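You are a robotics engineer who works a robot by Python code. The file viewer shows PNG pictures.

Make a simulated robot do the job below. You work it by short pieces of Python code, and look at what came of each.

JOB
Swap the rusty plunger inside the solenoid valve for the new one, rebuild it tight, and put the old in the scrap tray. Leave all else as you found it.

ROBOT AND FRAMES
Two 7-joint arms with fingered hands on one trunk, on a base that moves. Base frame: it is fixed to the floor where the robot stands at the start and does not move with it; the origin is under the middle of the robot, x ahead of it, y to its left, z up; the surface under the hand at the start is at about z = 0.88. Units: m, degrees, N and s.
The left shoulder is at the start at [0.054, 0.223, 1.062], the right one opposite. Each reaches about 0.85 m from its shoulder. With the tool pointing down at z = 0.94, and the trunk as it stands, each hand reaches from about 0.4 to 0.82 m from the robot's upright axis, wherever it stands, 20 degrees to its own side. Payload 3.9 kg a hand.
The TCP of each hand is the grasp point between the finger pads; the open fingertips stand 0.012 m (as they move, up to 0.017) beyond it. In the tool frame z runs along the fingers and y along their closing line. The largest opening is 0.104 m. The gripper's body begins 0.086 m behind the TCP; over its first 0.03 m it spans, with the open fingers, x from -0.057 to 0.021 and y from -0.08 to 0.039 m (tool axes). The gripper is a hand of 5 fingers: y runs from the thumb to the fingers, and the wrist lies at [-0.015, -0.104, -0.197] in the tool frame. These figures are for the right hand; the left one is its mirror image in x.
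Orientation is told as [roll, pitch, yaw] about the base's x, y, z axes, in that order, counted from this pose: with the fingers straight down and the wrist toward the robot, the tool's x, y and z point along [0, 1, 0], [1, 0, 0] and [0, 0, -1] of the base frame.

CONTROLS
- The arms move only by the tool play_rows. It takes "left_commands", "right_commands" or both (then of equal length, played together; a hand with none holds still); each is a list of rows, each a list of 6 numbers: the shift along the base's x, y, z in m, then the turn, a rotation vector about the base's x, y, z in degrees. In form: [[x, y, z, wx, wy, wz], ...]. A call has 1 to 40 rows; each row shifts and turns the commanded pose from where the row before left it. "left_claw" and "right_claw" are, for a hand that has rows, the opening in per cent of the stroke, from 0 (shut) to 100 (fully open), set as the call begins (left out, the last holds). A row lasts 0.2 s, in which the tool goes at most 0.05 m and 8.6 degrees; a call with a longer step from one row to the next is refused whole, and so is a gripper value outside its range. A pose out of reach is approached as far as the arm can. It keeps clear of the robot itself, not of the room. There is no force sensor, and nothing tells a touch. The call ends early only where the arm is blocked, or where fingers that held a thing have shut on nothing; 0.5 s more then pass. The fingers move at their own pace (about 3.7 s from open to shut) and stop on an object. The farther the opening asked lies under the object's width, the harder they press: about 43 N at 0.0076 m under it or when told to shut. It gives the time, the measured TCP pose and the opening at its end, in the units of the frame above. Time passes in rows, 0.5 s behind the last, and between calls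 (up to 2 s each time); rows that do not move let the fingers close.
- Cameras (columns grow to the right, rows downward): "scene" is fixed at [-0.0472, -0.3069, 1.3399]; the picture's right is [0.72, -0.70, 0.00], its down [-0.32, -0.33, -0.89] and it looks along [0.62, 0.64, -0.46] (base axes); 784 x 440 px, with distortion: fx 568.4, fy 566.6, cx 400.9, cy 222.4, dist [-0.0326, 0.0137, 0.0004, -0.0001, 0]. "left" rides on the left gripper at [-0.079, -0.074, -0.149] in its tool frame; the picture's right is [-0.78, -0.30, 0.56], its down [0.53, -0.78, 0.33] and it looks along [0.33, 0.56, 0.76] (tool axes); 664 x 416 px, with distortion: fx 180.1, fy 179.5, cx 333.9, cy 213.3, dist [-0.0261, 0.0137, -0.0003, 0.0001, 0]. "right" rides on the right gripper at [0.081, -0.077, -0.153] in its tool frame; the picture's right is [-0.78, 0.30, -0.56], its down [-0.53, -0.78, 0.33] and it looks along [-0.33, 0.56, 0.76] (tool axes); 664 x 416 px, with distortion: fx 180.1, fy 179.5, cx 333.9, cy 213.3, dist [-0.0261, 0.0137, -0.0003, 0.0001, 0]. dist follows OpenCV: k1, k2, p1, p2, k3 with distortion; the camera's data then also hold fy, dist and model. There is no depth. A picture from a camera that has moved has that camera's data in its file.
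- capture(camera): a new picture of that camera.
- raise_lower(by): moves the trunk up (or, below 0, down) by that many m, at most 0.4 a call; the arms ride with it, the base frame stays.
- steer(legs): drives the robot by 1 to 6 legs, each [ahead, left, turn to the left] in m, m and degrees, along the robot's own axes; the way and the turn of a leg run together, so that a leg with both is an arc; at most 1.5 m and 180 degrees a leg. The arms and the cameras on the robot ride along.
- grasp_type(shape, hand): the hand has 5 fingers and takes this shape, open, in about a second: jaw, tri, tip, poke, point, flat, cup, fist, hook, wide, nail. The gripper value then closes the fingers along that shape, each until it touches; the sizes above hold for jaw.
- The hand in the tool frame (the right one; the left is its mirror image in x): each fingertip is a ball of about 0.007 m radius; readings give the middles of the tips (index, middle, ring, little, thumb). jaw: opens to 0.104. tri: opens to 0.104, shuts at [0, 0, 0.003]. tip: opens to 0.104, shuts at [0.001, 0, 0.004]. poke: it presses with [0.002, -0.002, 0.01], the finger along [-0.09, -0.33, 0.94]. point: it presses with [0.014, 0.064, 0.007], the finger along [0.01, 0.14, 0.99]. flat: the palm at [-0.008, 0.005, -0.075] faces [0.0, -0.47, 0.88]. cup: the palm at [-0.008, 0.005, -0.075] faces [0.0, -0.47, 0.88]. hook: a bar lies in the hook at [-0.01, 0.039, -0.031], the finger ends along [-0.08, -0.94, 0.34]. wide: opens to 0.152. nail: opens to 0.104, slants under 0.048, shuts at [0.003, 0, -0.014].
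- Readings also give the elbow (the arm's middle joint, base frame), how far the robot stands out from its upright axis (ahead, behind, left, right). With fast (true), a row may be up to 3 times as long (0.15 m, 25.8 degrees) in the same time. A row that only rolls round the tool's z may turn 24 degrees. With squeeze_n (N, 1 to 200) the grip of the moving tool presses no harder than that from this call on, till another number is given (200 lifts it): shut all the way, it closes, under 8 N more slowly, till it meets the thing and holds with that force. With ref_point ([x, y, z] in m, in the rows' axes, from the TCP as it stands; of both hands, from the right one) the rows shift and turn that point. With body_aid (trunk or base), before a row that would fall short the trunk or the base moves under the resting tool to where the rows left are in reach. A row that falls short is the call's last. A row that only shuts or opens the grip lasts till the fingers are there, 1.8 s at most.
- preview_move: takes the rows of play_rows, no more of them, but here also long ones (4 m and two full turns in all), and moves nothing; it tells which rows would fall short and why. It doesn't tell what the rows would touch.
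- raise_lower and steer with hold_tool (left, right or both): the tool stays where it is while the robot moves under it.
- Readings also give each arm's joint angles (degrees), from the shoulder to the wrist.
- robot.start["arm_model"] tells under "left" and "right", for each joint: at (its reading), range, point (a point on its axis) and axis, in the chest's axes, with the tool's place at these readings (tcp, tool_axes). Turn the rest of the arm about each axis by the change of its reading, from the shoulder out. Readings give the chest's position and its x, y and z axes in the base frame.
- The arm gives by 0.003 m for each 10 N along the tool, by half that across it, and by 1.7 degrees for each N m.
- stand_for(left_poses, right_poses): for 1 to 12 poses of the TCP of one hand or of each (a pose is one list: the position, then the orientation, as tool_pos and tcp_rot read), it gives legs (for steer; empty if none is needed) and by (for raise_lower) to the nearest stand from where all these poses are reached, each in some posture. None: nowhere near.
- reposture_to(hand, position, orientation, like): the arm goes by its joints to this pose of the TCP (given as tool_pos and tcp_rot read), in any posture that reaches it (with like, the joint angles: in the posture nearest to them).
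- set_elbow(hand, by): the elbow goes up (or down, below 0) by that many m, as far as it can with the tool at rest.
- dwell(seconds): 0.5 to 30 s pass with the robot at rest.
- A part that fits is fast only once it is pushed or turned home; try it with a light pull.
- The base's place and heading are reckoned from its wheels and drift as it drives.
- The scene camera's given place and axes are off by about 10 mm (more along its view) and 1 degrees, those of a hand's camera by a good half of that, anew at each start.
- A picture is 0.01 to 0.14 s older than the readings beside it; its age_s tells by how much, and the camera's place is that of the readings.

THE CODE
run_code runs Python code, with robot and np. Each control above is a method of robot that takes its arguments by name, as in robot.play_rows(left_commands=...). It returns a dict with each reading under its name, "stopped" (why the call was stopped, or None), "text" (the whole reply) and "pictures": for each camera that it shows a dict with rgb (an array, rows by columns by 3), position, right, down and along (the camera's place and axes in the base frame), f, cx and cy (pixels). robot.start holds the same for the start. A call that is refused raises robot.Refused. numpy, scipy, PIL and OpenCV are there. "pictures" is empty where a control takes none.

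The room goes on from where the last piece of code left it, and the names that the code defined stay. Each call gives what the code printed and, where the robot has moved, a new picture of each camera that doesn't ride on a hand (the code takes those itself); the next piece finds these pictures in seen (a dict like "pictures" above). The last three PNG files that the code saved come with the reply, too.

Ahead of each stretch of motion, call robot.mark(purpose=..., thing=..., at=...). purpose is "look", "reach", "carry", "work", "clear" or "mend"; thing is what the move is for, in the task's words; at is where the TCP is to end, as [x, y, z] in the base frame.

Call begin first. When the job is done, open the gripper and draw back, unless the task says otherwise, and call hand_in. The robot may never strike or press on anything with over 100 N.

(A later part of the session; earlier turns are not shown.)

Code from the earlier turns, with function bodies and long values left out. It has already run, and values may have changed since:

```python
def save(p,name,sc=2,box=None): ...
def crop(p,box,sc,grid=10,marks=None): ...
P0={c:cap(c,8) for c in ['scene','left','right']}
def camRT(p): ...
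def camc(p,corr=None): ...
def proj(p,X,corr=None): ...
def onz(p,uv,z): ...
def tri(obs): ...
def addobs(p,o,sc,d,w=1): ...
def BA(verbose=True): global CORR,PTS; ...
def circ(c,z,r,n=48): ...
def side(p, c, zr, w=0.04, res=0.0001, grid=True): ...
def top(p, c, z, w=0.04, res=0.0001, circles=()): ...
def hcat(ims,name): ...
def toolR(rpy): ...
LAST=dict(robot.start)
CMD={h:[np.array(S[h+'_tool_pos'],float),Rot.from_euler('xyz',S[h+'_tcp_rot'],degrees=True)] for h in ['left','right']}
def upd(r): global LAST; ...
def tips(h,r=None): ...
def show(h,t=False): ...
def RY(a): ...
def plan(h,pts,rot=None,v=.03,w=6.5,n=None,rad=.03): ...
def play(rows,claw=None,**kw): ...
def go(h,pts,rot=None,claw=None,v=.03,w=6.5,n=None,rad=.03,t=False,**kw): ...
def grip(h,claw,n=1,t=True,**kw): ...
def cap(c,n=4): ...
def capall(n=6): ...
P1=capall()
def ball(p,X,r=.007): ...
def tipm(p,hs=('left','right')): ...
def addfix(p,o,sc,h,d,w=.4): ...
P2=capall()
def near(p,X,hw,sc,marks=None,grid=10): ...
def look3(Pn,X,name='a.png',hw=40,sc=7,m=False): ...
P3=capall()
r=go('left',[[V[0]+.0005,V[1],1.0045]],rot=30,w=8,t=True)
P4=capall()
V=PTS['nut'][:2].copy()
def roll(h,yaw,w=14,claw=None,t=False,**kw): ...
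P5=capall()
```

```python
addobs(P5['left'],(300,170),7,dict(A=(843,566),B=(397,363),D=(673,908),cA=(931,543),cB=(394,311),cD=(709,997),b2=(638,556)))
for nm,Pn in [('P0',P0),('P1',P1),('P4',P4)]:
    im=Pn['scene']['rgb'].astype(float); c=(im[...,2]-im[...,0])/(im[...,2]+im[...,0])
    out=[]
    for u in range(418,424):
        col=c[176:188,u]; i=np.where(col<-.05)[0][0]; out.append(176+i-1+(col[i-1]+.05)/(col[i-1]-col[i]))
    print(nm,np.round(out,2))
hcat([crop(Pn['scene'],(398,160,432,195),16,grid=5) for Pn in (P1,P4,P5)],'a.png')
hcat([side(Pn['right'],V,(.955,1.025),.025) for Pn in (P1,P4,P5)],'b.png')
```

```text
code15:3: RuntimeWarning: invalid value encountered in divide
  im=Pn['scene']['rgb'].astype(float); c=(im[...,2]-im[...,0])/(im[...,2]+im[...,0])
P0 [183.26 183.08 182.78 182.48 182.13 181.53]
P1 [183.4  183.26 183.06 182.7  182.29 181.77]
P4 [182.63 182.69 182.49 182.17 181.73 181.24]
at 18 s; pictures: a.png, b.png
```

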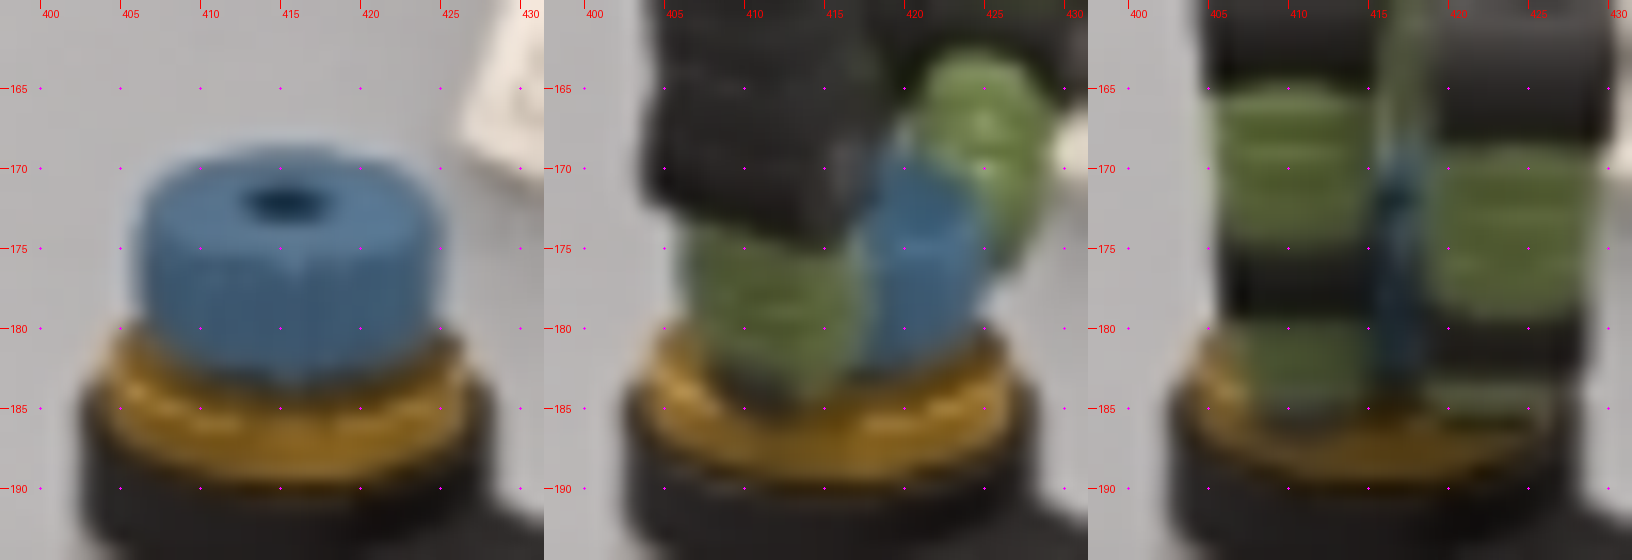

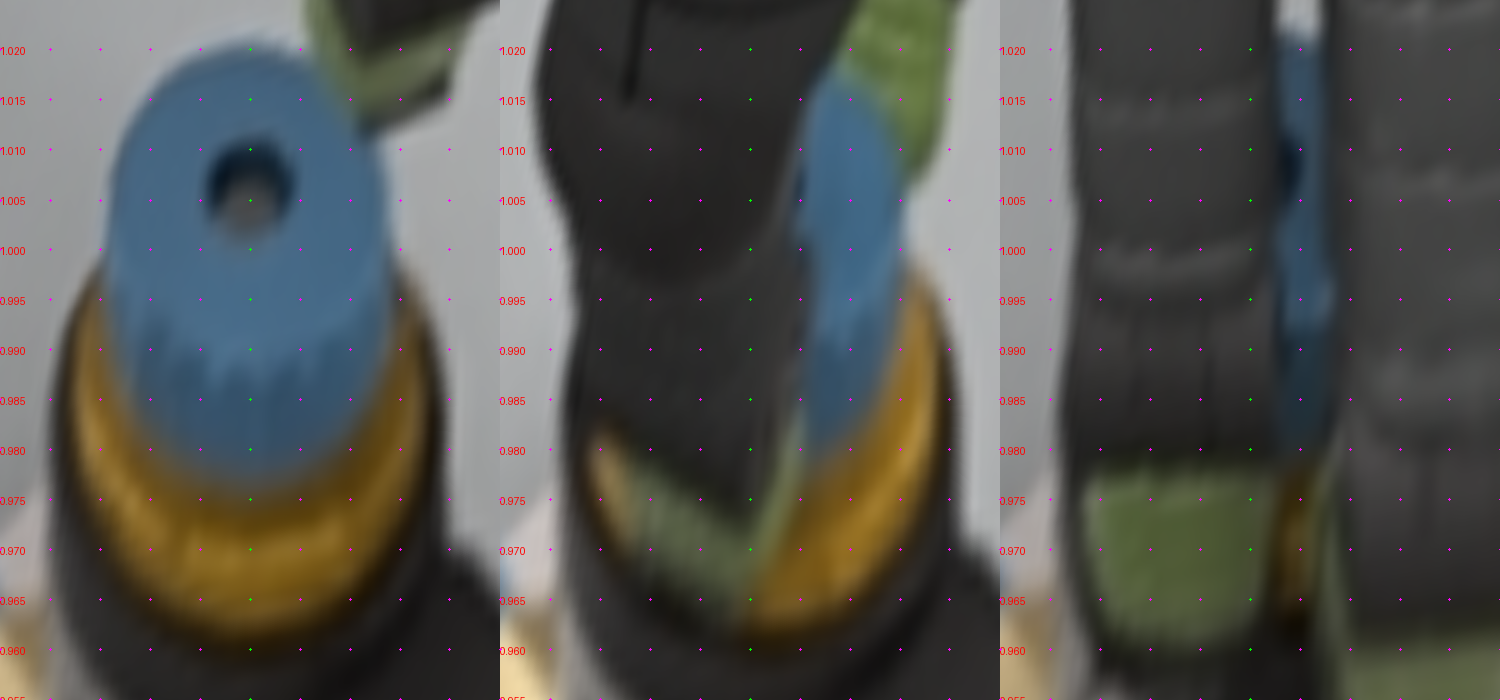

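```python
np.seterr(all='ignore')
def nutedge(p):
    im=p['rgb'].astype(float); c=(im[...,2]-im[...,0])/(im[...,2]+im[...,0]+1e-6); out=[]
    for u in range(419,423):
        col=c[172:190,u]; i=np.where(col<-.05)[0][0]; out.append(172+i-1+(col[i-1]+.05)/(col[i-1]-col[i]))
    return (182.83-np.mean(out))*1.6
def rel(h,d): return CMD[h][0]+np.array(d)
play({'left':[[.0012,.0012,-.0015,0,0,0],[0]*6,[0]*6,[0]*6]},{'left':0},squeeze_n=20); show('left',True)
go('left',[rel('left',[0,0,.003])],rot=25,w=8.4,t=True)
P6=capall(); print(nutedge(P4['scene']),nutedge(P6['scene']))
look3(P6,[*V,1.0])
hcat([crop(Pn['scene'],(398,160,432,195),16,grid=5) for Pn in (P1,P4,P6)],'b.png')
```

```text
t 18.8 left pos [0.5036, 0.2446, 1.0054] rot [-0.2, 0.0, -129.8] open 0.0233 | err mm [-1.2 -0.9  2.4] deg [0.1 0.2 0.2] stop None
   tips [[-0.0096, 0.019, 0.0044], [0.0086, 0.0198, 0.0038], [0.0254, -0.0064, -0.0561], [0.0366, -0.0074, -0.0622], [0.0002, -0.0179, 0.0037]] 
   q [-57.3, 140.6, 73.5, 64.6, 143.7, -105.4, -98.8] elbow [0.2989, 0.4149, 1.162] chest [0.0172, 0.0009, 1.0667]
t 23.4 left pos [0.5039, 0.2429, 1.0066] rot [-0.4, 0.1, 25.1] open 0.0185 | err mm [-0.9 -2.6  0.6] deg [-0.4 -0.1  0.1] stop None
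   tips [[-0.0082, 0.0165, 0.0036], [0.009, 0.0168, 0.0039], [0.0246, -0.0039, -0.0658], [0.0369, -0.0062, -0.0711], [0.0014, -0.0183, 0.0041]] 
   q [-24.0, 137.6, 45.4, 114.3, 88.3, -70.6, 87.4] elbow [0.2011, 0.4336, 1.265] chest [0.0145, 0.0002, 1.0667]
0.8965420157801418 1.281383334148086
scene origin (np.int64(376), np.int64(136)) sc 7
left origin (np.int64(296), np.int64(199)) sc 7
right origin (np.int64(129), np.int64(80)) sc 7
at 23 s; pictures: scene, a.png, b.png
```

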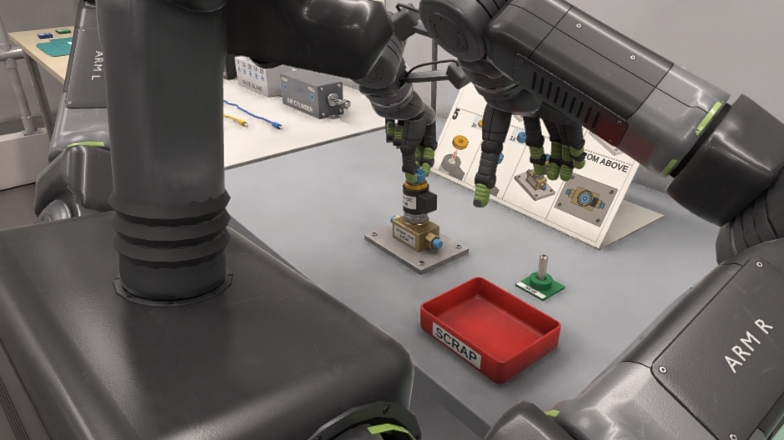

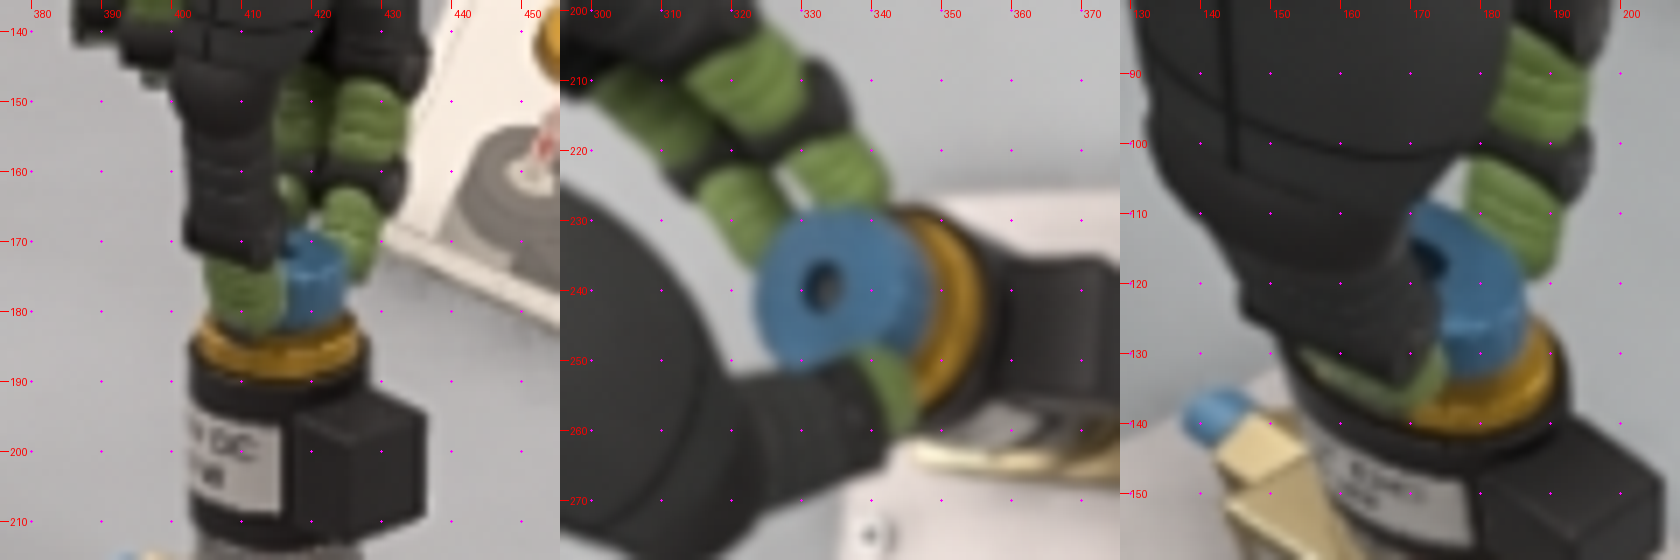

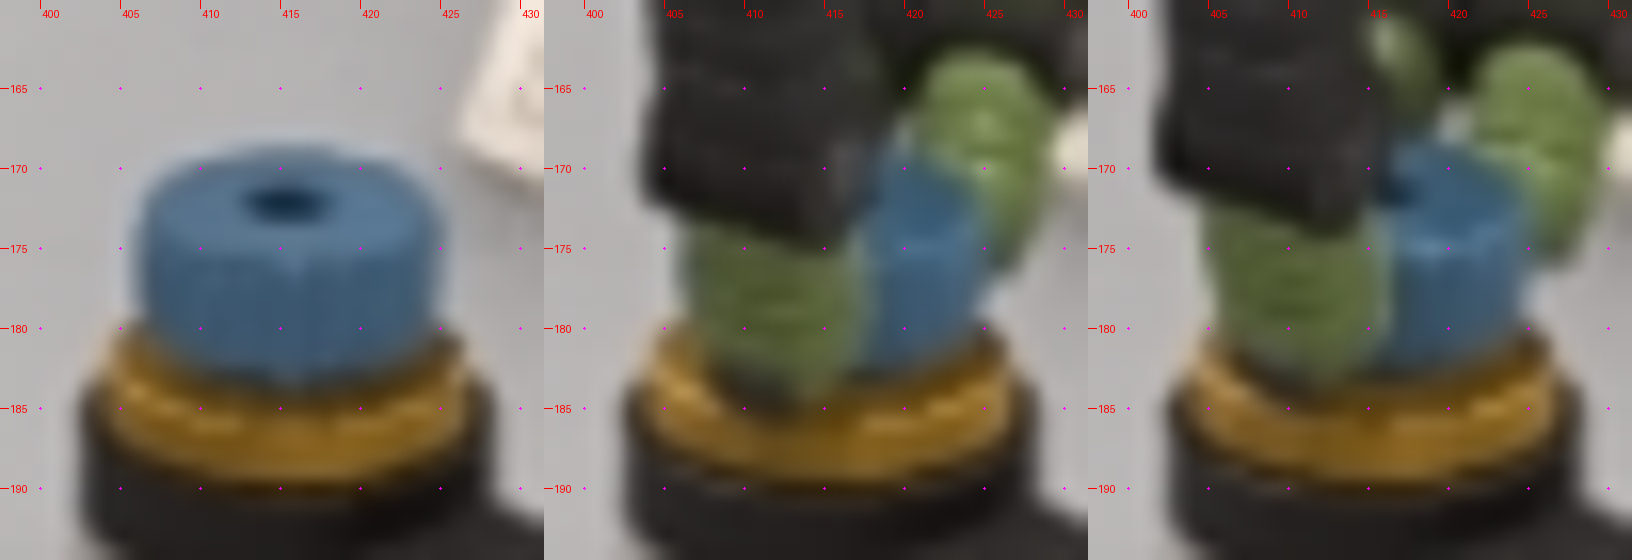

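```python
def stroke(zoff,rise,y0=-130,y1=25,op=36,sq=20):
    play({'left':[[0,0,zoff,0,0,0],[0]*6,[0]*6]},{'left':op}); show('left')
    roll('left',y0)
    grip('left',0,t=False,squeeze_n=sq)
    go('left',[rel('left',[0,0,rise])],rot=y1,w=8.4,t=True)
stroke(-.0024,.003)
P7=capall(); print(nutedge(P7['scene']))
look3(P7,[*V,1.0])
```

```text
t 24.5 left pos [0.5055, 0.2456, 1.0061] rot [0.1, 0.3, 25.2] open 0.038 | err mm [0.7 0.1 2.5] deg [-0.   0.3  0.2] stop None
t 27.8 left pos [0.5042, 0.2449, 1.0065] rot [0.2, -0.3, -129.9] open 0.0362 | err mm [-0.6 -0.6  2.9] deg [-0.4  0.   0.1] stop None
t 29.3 left pos [0.5039, 0.2451, 1.0067] rot [0.1, -0.3, -129.7] open 0.0196 | err mm [-0.9 -0.4  3.1] deg [-0.3  0.1  0.3] stop None
t 34.0 left pos [0.5031, 0.2423, 1.008] rot [-0.3, 0.1, 25.1] open 0.0182 | err mm [-1.7 -3.2  1.4] deg [-0.3 -0.   0.1] stop None
   tips [[-0.0096, 0.0165, 0.0036], [0.0089, 0.0155, 0.0033], [0.0248, -0.0042, -0.0656], [0.0364, -0.0057, -0.0707], [-0.0001, -0.0183, 0.003]] 
   q [-24.2, 137.4, 46.1, 114.5, 87.9, -71.3, 87.7] elbow [0.2006, 0.4347, 1.2644] chest [0.0169, -0.0002, 1.0679]
1.648349084955362
scene origin (np.int64(376), np.int64(136)) sc 7
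left origin (np.int64(296), np.int64(201)) sc 7
right origin (np.int64(129), np.int64(80)) sc 7
at 34 s; pictures: scene, a.png
```

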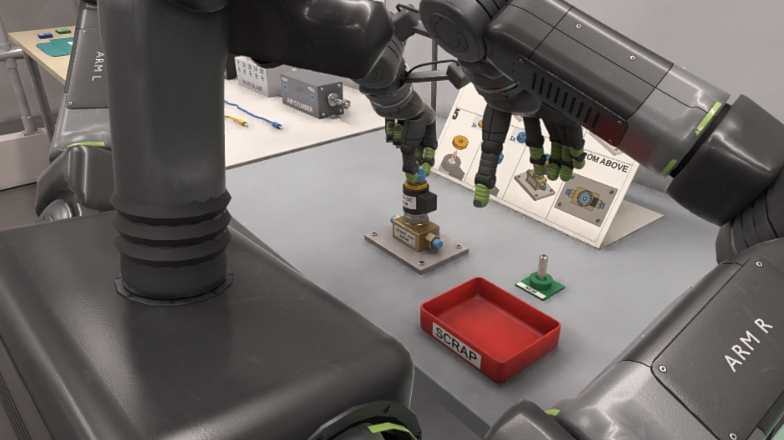

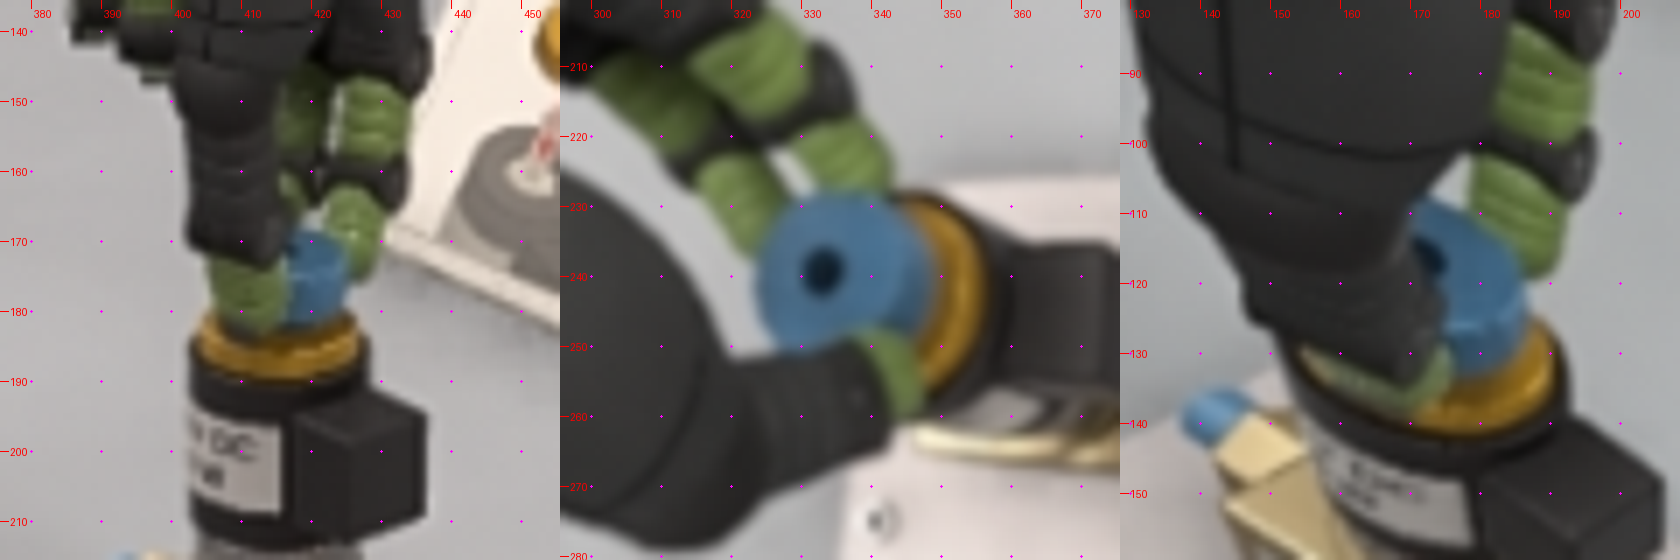

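```python
def stroke(off,rise,y0=-130,y1=25,op=36,sq=20):
    play({'left':[list(off)+[0,0,0],[0]*6,[0]*6]},{'left':op}); show('left')
    roll('left',y0,w=16)
    grip('left',0,t=False,squeeze_n=sq)
    go('left',[rel('left',[0,0,rise])],rot=y1,w=8.4,t=True)
stroke([-.0005,-.001,-.003],.0035)
P8=capall(); print(nutedge(P8['scene']))
look3(P8,[*V,1.0])
```

```text
t 35.1 left pos [0.5032, 0.2434, 1.0073] rot [0.1, -0.1, 25.3] open 0.0372 | err mm [-1.1 -1.1  3.7] deg [ 0.1 -0.   0.3] stop None
t 38.2 left pos [0.5033, 0.2425, 1.0079] rot [-0.2, -0.2, -130.1] open 0.0378 | err mm [-1.  -2.   4.3] deg [-0.   0.3 -0.1] stop None
t 39.7 left pos [0.503, 0.2422, 1.0079] rot [-0.2, -0.2, -130.0] open 0.018 | err mm [-1.3 -2.3  4.3] deg [-0.   0.3 -0. ] stop None
t 44.4 left pos [0.5038, 0.2426, 1.0104] rot [-0.3, -0.3, 25.1] open 0.017 | err mm [-0.5 -1.9  3.3] deg [-0.1 -0.4  0.1] stop None
   tips [[-0.009, 0.0147, 0.0038], [0.0085, 0.0145, 0.0034], [0.0252, -0.0054, -0.0653], [0.0369, -0.0061, -0.0703], [-0.0006, -0.0189, 0.0022]] 
   q [-23.7, 137.5, 45.8, 114.4, 88.0, -71.2, 87.5] elbow [0.2027, 0.433, 1.2652] chest [0.0176, 0.0002, 1.0658]
2.0150937408332084
scene origin (np.int64(376), np.int64(136)) sc 7
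left origin (np.int64(297), np.int64(202)) sc 7
right origin (np.int64(129), np.int64(80)) sc 7
at 44 s; pictures: scene, a.png
```

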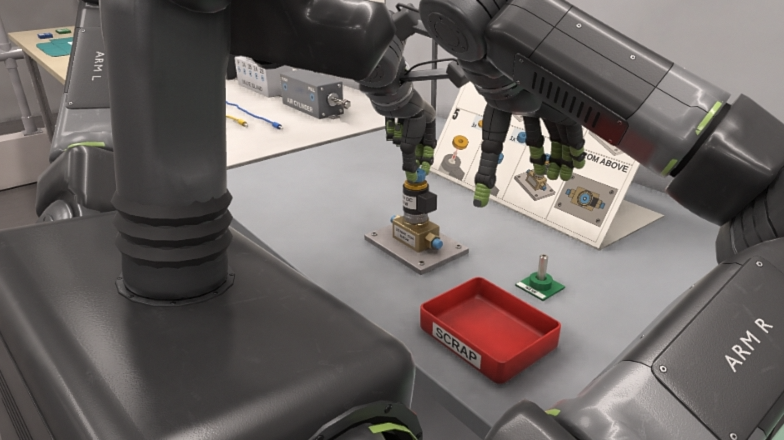

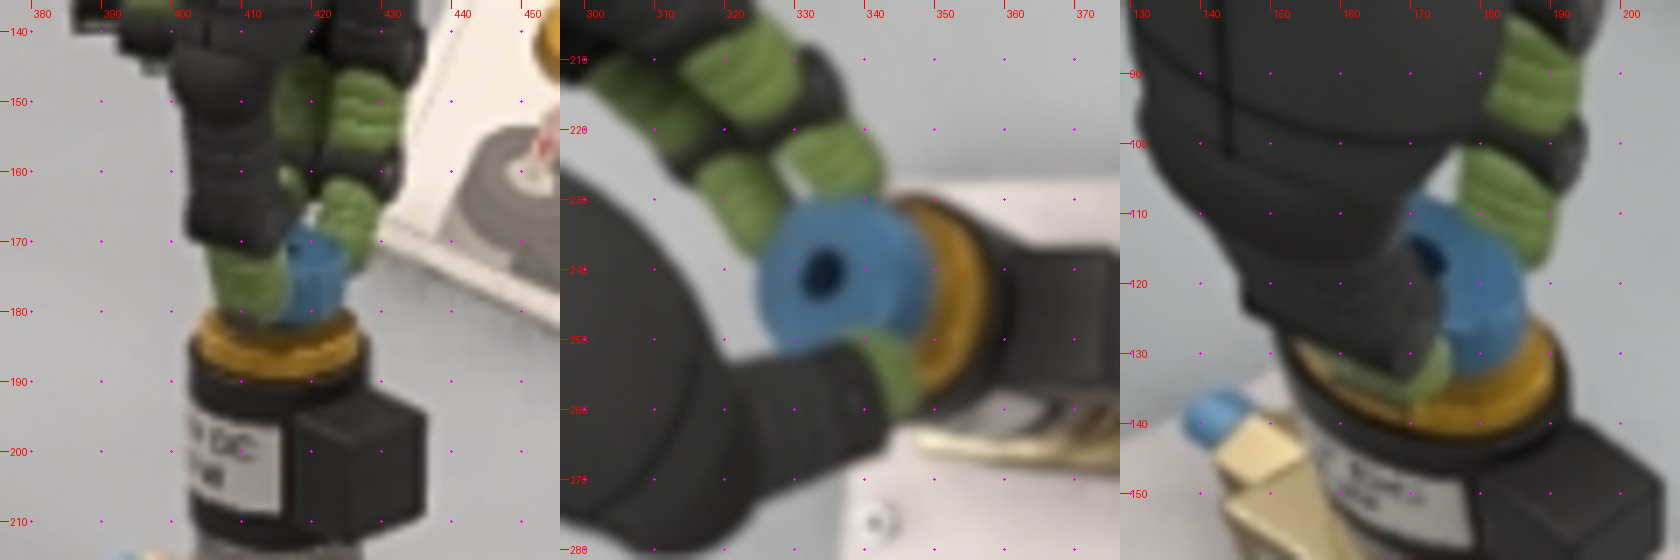

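```python
def meas(h): return np.array(LAST[h+'_tool_pos'])
def closeat(h,X,sq,n=6,claw=0):
    d=np.array(X)-meas(h)
    r=play({h:[list(d)+[0,0,0]]+[[0]*6]*(n-1)},{h:claw},squeeze_n=sq); show(h); return r
def stroke(zg,rise,y0=-130,y1=25,op=36,sq=20,drop=None):
    play({'left':[[0,0,-rise if drop is None else drop,0,0,0],[0]*6,[0]*6]},{'left':op}); show('left')
    roll('left',y0,w=16)
    closeat('left',[V[0],V[1],zg],sq,n=5)
    go('left',[rel('left',[0,0,rise])],rot=y1,w=8.4,t=True)
stroke(1.007,.003,drop=-.004)
P9=capall(); print(nutedge(P9['scene']))
look3(P9,[*V,1.0])
```

```text
t 45.5 left pos [0.5043, 0.245, 1.0076] rot [-0.2, -0.1, 24.9] open 0.0363 | err mm [-0.   0.5  4.5] deg [-0.1 -0.2 -0.1] stop None
t 48.3 left pos [0.5039, 0.243, 1.0081] rot [-0.3, -0.4, -130.0] open 0.0376 | err mm [-0.4 -1.5  5. ] deg [-0.1  0.5 -0. ] stop None
t 49.8 left pos [0.5037, 0.244, 1.0062] rot [-0.2, -0.3, -129.6] open 0.0239 | err mm [-0.6 -1.9  4.2] deg [-0.1  0.3  0.4] stop None
t 54.4 left pos [0.5017, 0.2416, 1.0086] rot [-0.2, 0.0, 24.8] open 0.0206 | err mm [-2.6 -4.3  3.6] deg [-0.2 -0.1 -0.2] stop None
   tips [[-0.0089, 0.0168, 0.0026], [0.009, 0.0172, 0.004], [0.0243, -0.0054, -0.0656], [0.0368, -0.0057, -0.0701], [0.0001, -0.0168, 0.0029]] 
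   q [-24.3, 137.3, 46.2, 114.5, 87.9, -71.4, 87.5] elbow [0.2014, 0.4323, 1.2646] chest [0.0162, 0.0005, 1.068]
2.689056014706512
scene origin (np.int64(376), np.int64(136)) sc 7
left origin (np.int64(295), np.int64(200)) sc 7
right origin (np.int64(129), np.int64(80)) sc 7
at 54 s; pictures: scene, a.png
```

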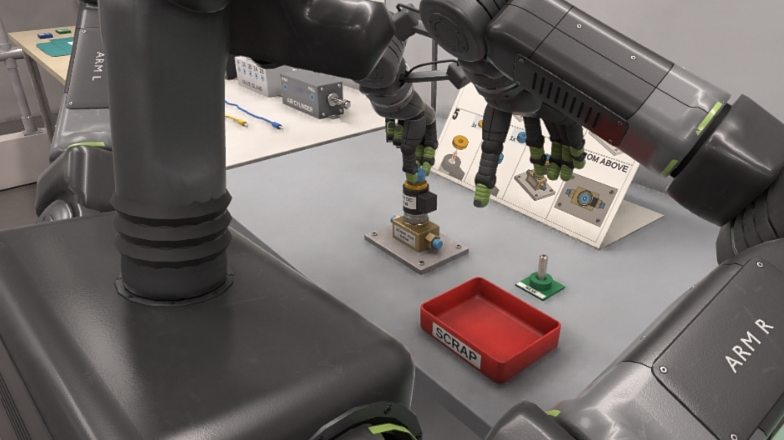

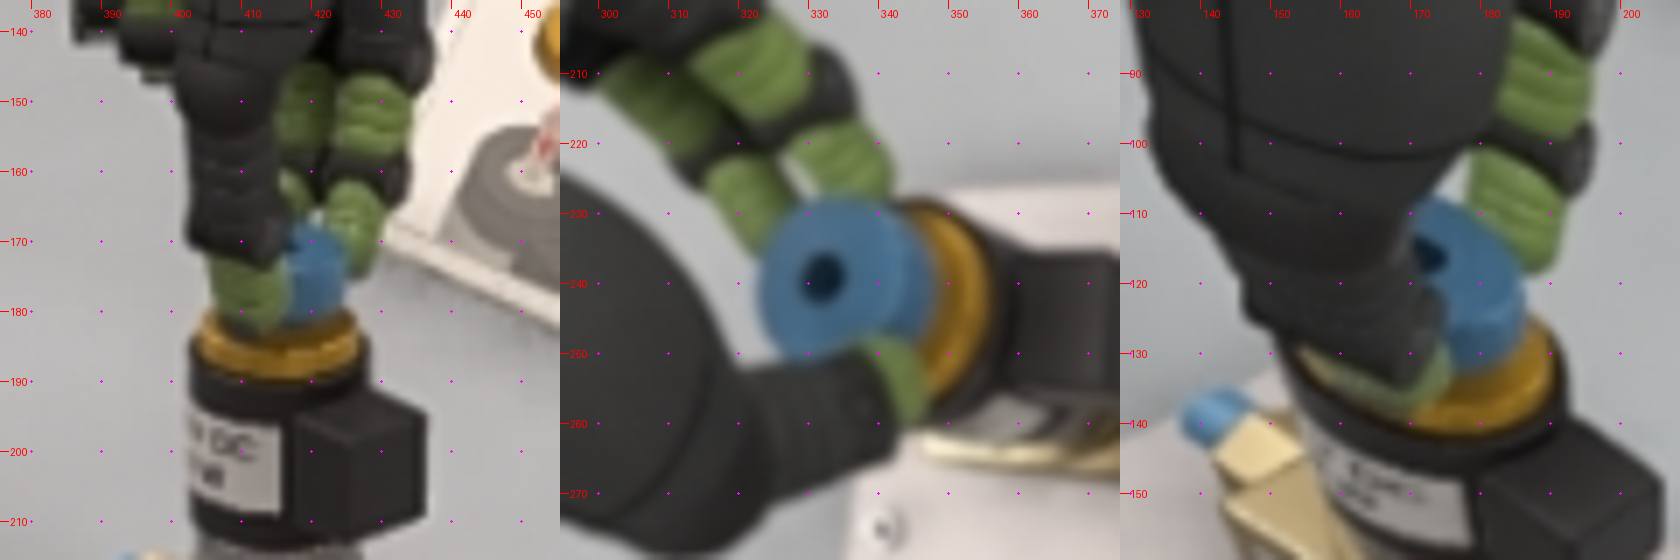

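```python
stroke(1.0078,.0035,drop=-.003)
P10=capall(); print(nutedge(P10['scene']))
look3(P10,[*V,1.0])
```

```text
t 55.5 left pos [0.5031, 0.2452, 1.008] rot [-0.2, -0.1, 25.2] open 0.0365 | err mm [-1.2 -0.7  6. ] deg [-0.1 -0.2  0.2] stop None
t 58.3 left pos [0.5029, 0.2447, 1.0077] rot [-0.2, -0.4, -130.0] open 0.0377 | err mm [-1.4 -1.2  5.7] deg [-0.2  0.4 -0. ] stop None
t 60.5 left pos [0.5031, 0.2451, 1.0078] rot [-0.3, -0.4, -129.7] open 0.0208 | err mm [-2.1 -0.4  5.7] deg [-0.1  0.5  0.3] stop None
t 65.1 left pos [0.5047, 0.241, 1.0089] rot [-0.3, 0.1, 25.0] open 0.0191 | err mm [-0.5 -4.5  3.3] deg [-0.3 -0.   0. ] stop None
   tips [[-0.0095, 0.0164, 0.0045], [0.0089, 0.0173, 0.0045], [0.0248, -0.0033, -0.0654], [0.0373, -0.0056, -0.0696], [0.0013, -0.0172, 0.0031]] 
   q [-24.3, 137.5, 46.1, 114.2, 88.1, -71.2, 87.4] elbow [0.2048, 0.4338, 1.2623] chest [0.0165, -0.0013, 1.0669]
2.975476904552716
scene origin (np.int64(376), np.int64(136)) sc 7
left origin (np.int64(296), np.int64(200)) sc 7
right origin (np.int64(130), np.int64(80)) sc 7
at 65 s; pictures: scene, a.png
```

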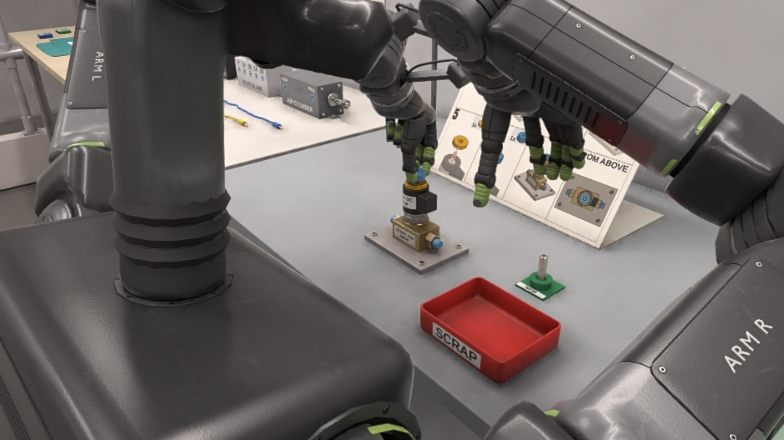

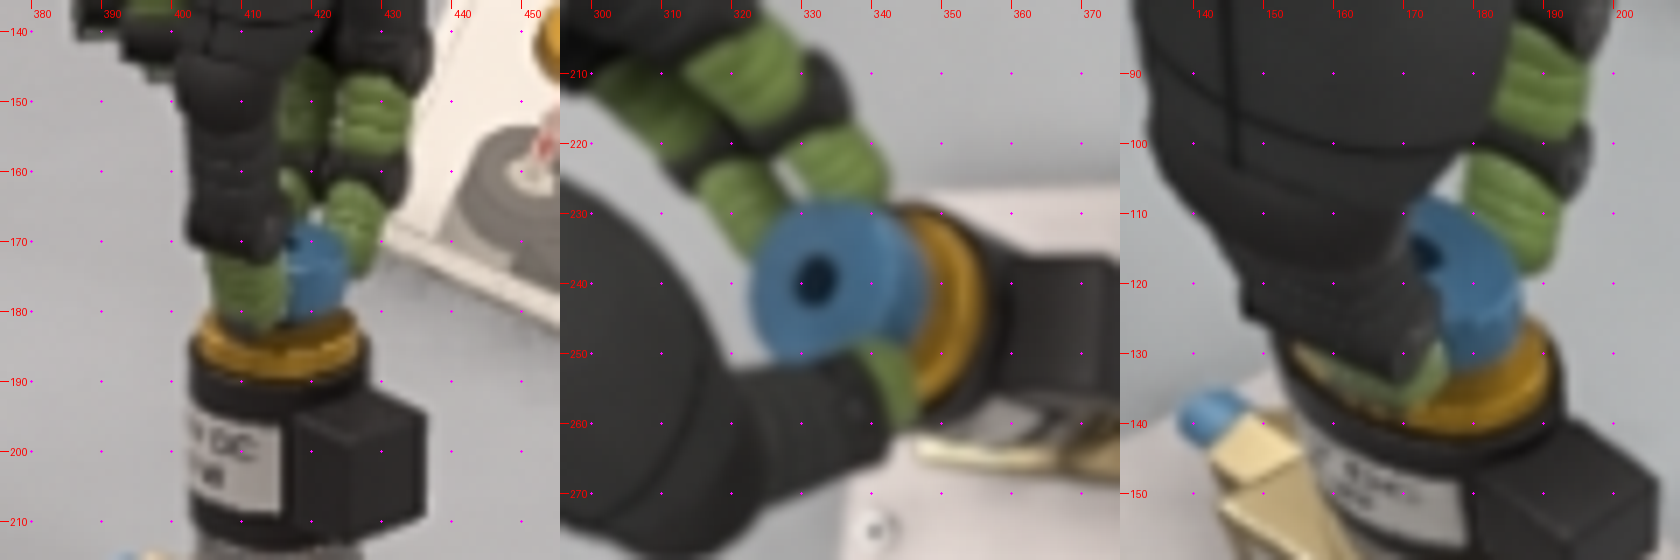

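```python
tot=915; prev=3.0; HIST=[]
for i in range(3):
    stroke(1.0048+tot/360*.00125,.0035,drop=-.003); tot+=155
    Pn=capall(); e=nutedge(Pn['scene']); HIST.append((tot,e,Pn)); print('TOTAL',tot,'rise',e,'expected',tot/360*1.25)
    if e-prev>1.2 or e-prev<0.05: break
    prev=e
look3(Pn,[*V,1.0])
```

```text
t 66.2 left pos [0.5053, 0.2455, 1.0083] rot [-0.1, -0.1, 25.2] open 0.0381 | err mm [ 0.1 -0.   5.7] deg [-0.  -0.1  0.2] stop None
t 69.1 left pos [0.5049, 0.2438, 1.0081] rot [-0.2, -0.3, -129.8] open 0.0369 | err mm [-0.3 -1.7  5.5] deg [-0.1  0.3  0.2] stop None
t 70.6 left pos [0.5032, 0.2441, 1.0087] rot [-0.3, -0.2, -129.5] open 0.0203 | err mm [-0.9 -2.   6.2] deg [0.  0.4 0.5] stop None
t 75.4 left pos [0.5028, 0.2424, 1.01] rot [-0.6, 0.1, 25.2] open 0.0177 | err mm [-1.3 -3.7  4. ] deg [-0.6 -0.2  0.2] stop None
   tips [[-0.0091, 0.0164, 0.0043], [0.0082, 0.018, 0.0033], [0.0249, -0.004, -0.066], [0.0365, -0.005, -0.0712], [-0.0023, -0.017, 0.0026]] 
   q [-24.4, 137.1, 46.3, 114.4, 88.0, -71.3, 87.7] elbow [0.2021, 0.4349, 1.2642] chest [0.0159, 0.0014, 1.0673]
TOTAL 1070 rise 3.6195673943682323 expected 3.7152777777777777
t 76.5 left pos [0.5039, 0.2448, 1.0095] rot [-0.1, -0.1, 25.3] open 0.0373 | err mm [-0.2 -1.3  6.5] deg [-0.  -0.1  0.3] stop None
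t 79.4 left pos [0.5036, 0.2448, 1.0096] rot [0.1, -0.2, -129.7] open 0.0376 | err mm [-0.5 -1.3  6.6] deg [-0.2  0.1  0.3] stop None
t 80.9 left pos [0.504, 0.2435, 1.0084] rot [0.0, -0.1, -129.3] open 0.0197 | err mm [-0.4 -2.1  6.5] deg [-0.1  0.1  0.7] stop None
t 85.5 left pos [0.5028, 0.2432, 1.0126] rot [-0.3, 0.1, 25.4] open 0.0183 | err mm [-1.6 -2.4  7.2] deg [-0.3 -0.   0.4] stop None
   tips [[-0.0097, 0.0159, 0.0041], [0.0092, 0.016, 0.004], [0.0254, -0.0044, -0.0646], [0.037, -0.0046, -0.0695], [-0.0019, -0.0173, 0.0031]] 
   q [-24.2, 137.4, 46.3, 113.9, 88.4, -71.7, 87.2] elbow [0.2025, 0.433, 1.2644] chest [0.0178, 0.0001, 1.0679]
TOTAL 1225 rise 8.231226342012588 expected 4.253472222222222
scene origin (np.int64(376), np.int64(136)) sc 7
left origin (np.int64(299), np.int64(201)) sc 7
right origin (np.int64(130), np.int64(80)) sc 7
at 86 s; pictures: scene, a.png
```

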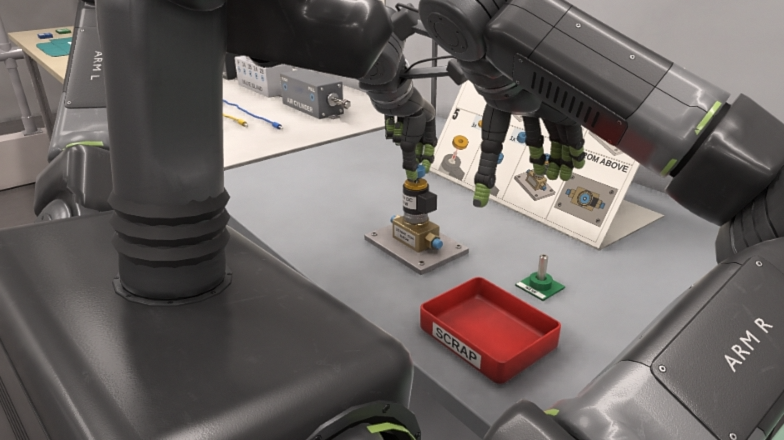

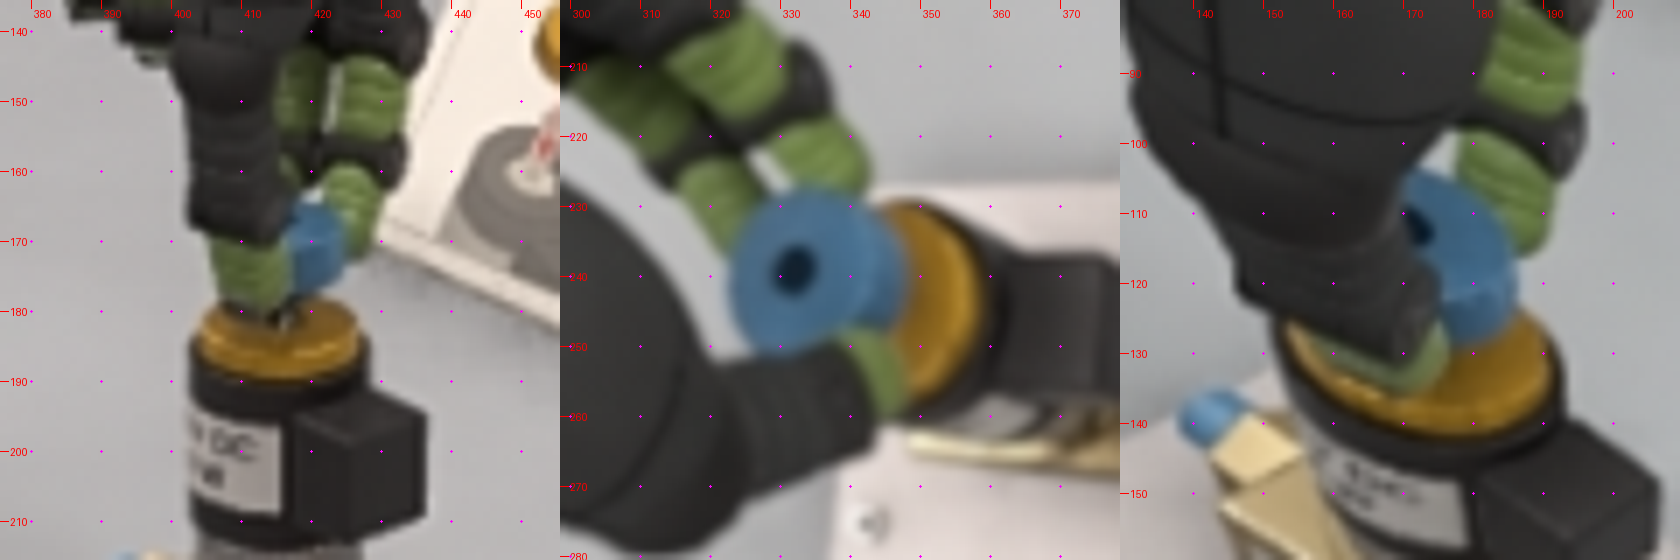

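```python
PN_free=Pn
def sync(h):
    CMD[h][0]=meas(h)
sync('left')
ZT=.881; NUT=np.array([.47,.47])
robot.mark(purpose='carry',thing='blue nut',at=[*NUT,ZT+.012])
p=meas('left')
go('left',[[p[0],p[1],1.05],[NUT[0]+.01,NUT[1]-.08,1.04],[*NUT,.96],[*NUT,ZT+.022]],rot=0,v=.025,rad=.02,t=True)
P11=capall()
look3(P11,[*NUT,ZT+.015])
look3(P11,[*V,.99],'b.png')
hcat([side(P11['scene'],V,(.96,1.02),.03),side(P11['right'],V,(.96,1.02),.03),side(P11['scene'],NUT,(.87,.93),.03)],'c.png')
```

```text
t 89.1 left pos [0.4699, 0.4701, 0.9012] rot [0.1, -0.1, 0.4] open 0.0183 | err mm [-0.1  0.1 -1.8] deg [ 0.1 -0.1  0.4] stop None
   tips [[-0.0097, 0.0159, 0.0041], [0.0092, 0.016, 0.004], [0.0254, -0.0044, -0.0646], [0.037, -0.0046, -0.0695], [0.0005, -0.0175, 0.0016]] 
   q [-15.3, 89.2, 32.0, 107.4, 79.6, -62.4, 19.4] elbow [0.0704, 0.5517, 1.0587] chest [0.0147, 0.003, 1.0669]
scene origin (np.int64(273), np.int64(159)) sc 7
left origin (np.int64(297), np.int64(199)) sc 7
right origin (np.int64(-229), np.int64(-29)) sc 7
scene origin (np.int64(375), np.int64(142)) sc 7
left origin (np.int64(710), np.int64(-363)) sc 7
right origin (np.int64(131), np.int64(88)) sc 7
at 89 s; pictures: scene, a.png, b.png, c.png
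```

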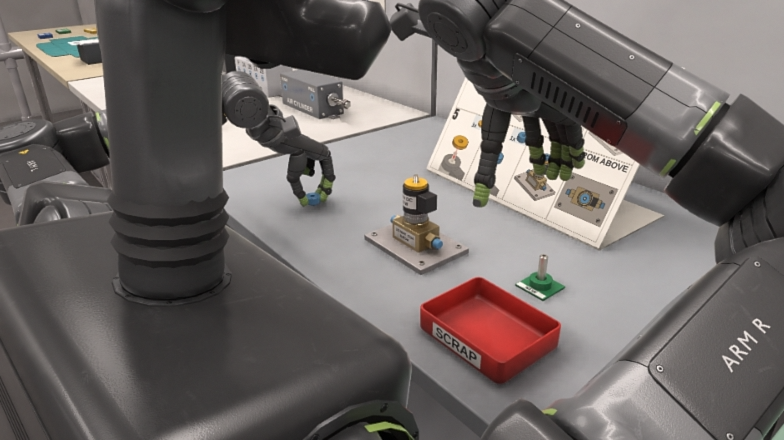

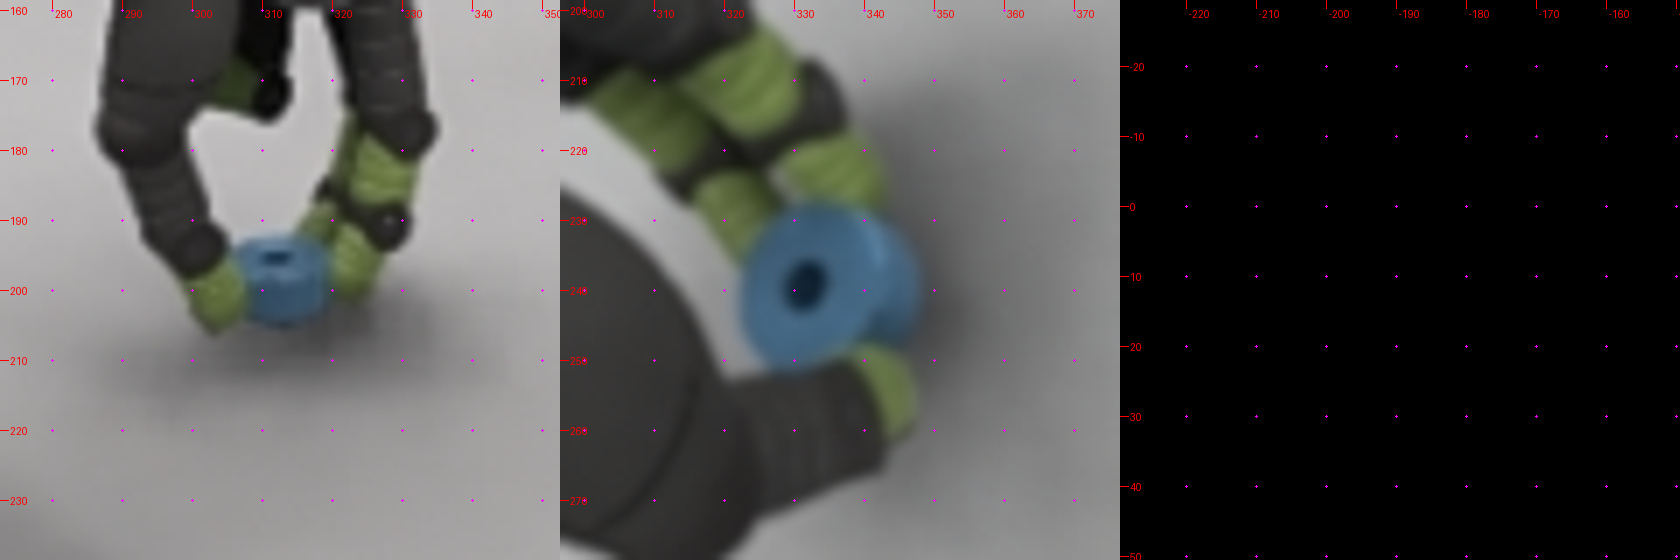

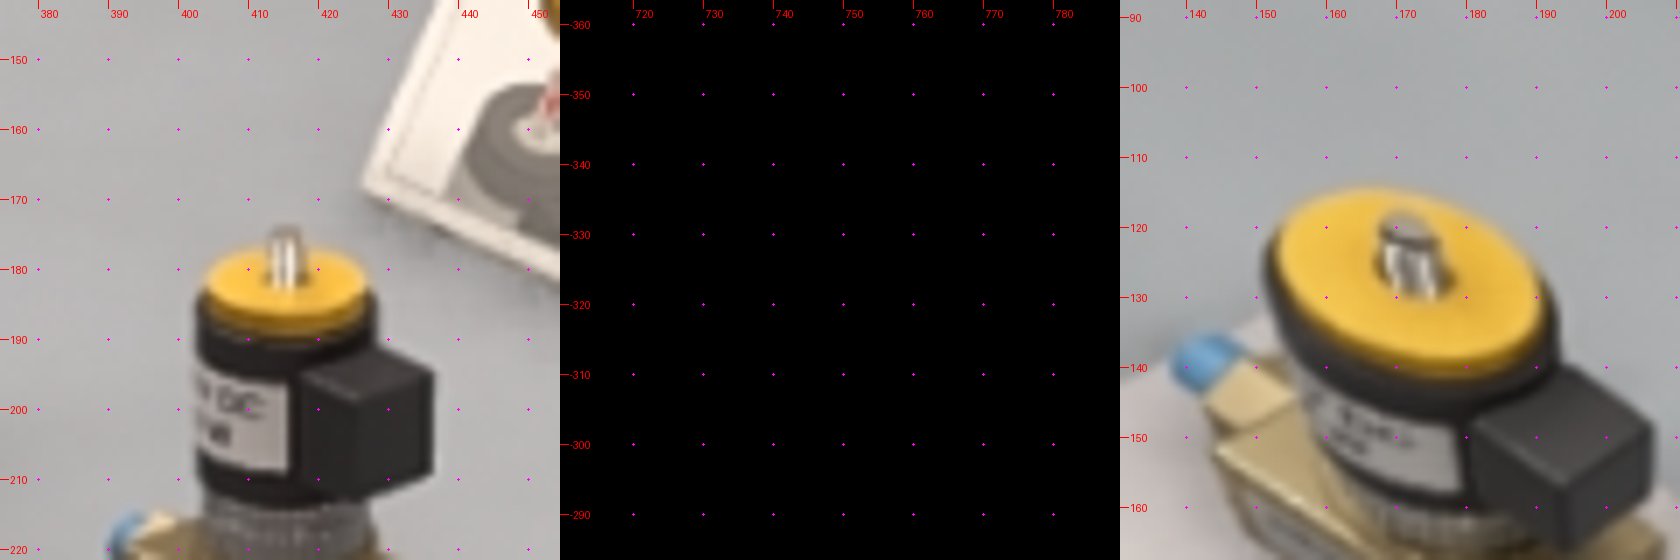

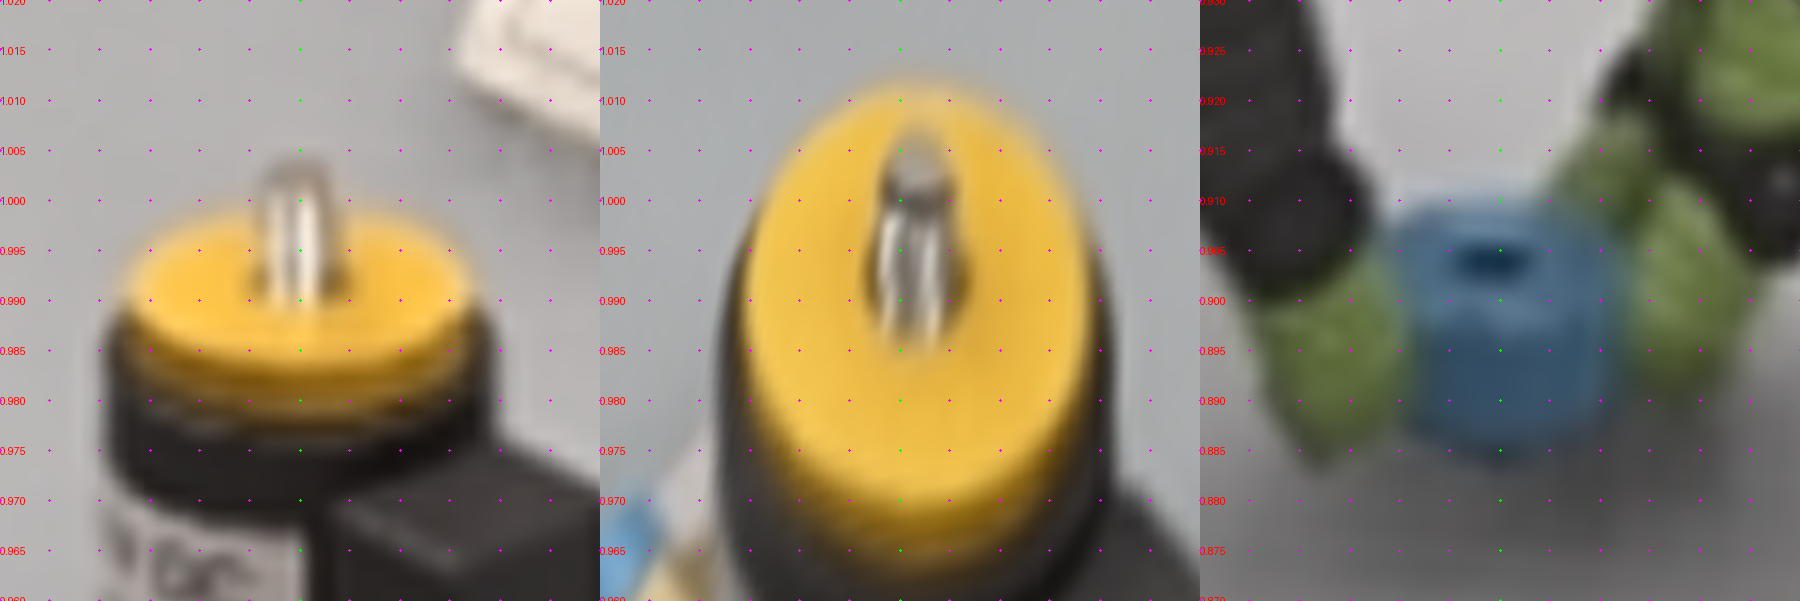

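```python
sync('left')
go('left',[[*NUT,.8912]],v=.004,t=True)
Pa=capall(); 
robot.mark(purpose='clear',thing='blue nut',at=[*NUT,.93])
play({'left':[[0]*6,[0,0,.0005,0,0,0],[0,0,.0015,0,0,0],[0,0,.003,0,0,0]]},{'left':50}); show('left',True)
P12=capall()
hcat([near(Pn[c],[*NUT,ZT+.01],35,6) for Pn in (Pa,P12) for c in ('scene','left')],'a.png')
```

```text
t 90.4 left pos [0.4711, 0.4715, 0.8915] rot [0.1, -0.1, 0.4] open 0.0188 | err mm [1.1 1.5 0.3] deg [ 0.1 -0.1  0.4] stop None
   tips [[-0.0087, 0.0154, 0.004], [0.0092, 0.016, 0.004], [0.0254, -0.0044, -0.0646], [0.037, -0.0046, -0.0695], [0.0005, -0.0175, 0.0016]] 
   q [-15.9, 88.8, 31.1, 107.4, 78.8, -61.1, 19.7] elbow [0.0711, 0.5511, 1.0561] chest [0.0146, 0.0028, 1.0669]
t 92.7 left pos [0.4708, 0.4716, 0.896] rot [0.1, -0.1, 0.4] open 0.0515 | err mm [ 0.8  1.6 -0.2] deg [ 0.1 -0.1  0.4] stop None
   tips [[-0.0091, 0.0335, 0.0035], [0.0087, 0.0336, 0.0038], [0.0254, -0.0068, -0.0558], [0.0365, -0.0079, -0.0623], [0.0004, -0.0353, 0.0029]] 
   q [-15.5, 89.1, 31.4, 107.2, 79.3, -61.6, 19.4] elbow [0.073, 0.5516, 1.0569] chest [0.0147, 0.0029, 1.0669]
scene origin (np.int64(278), np.int64(167)) sc 6
left origin (np.int64(300), np.int64(203)) sc 6
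scene origin (np.int64(278), np.int64(167)) sc 6
left origin (np.int64(303), np.int64(204)) sc 6
at 93 s; pictures: scene, a.png
```

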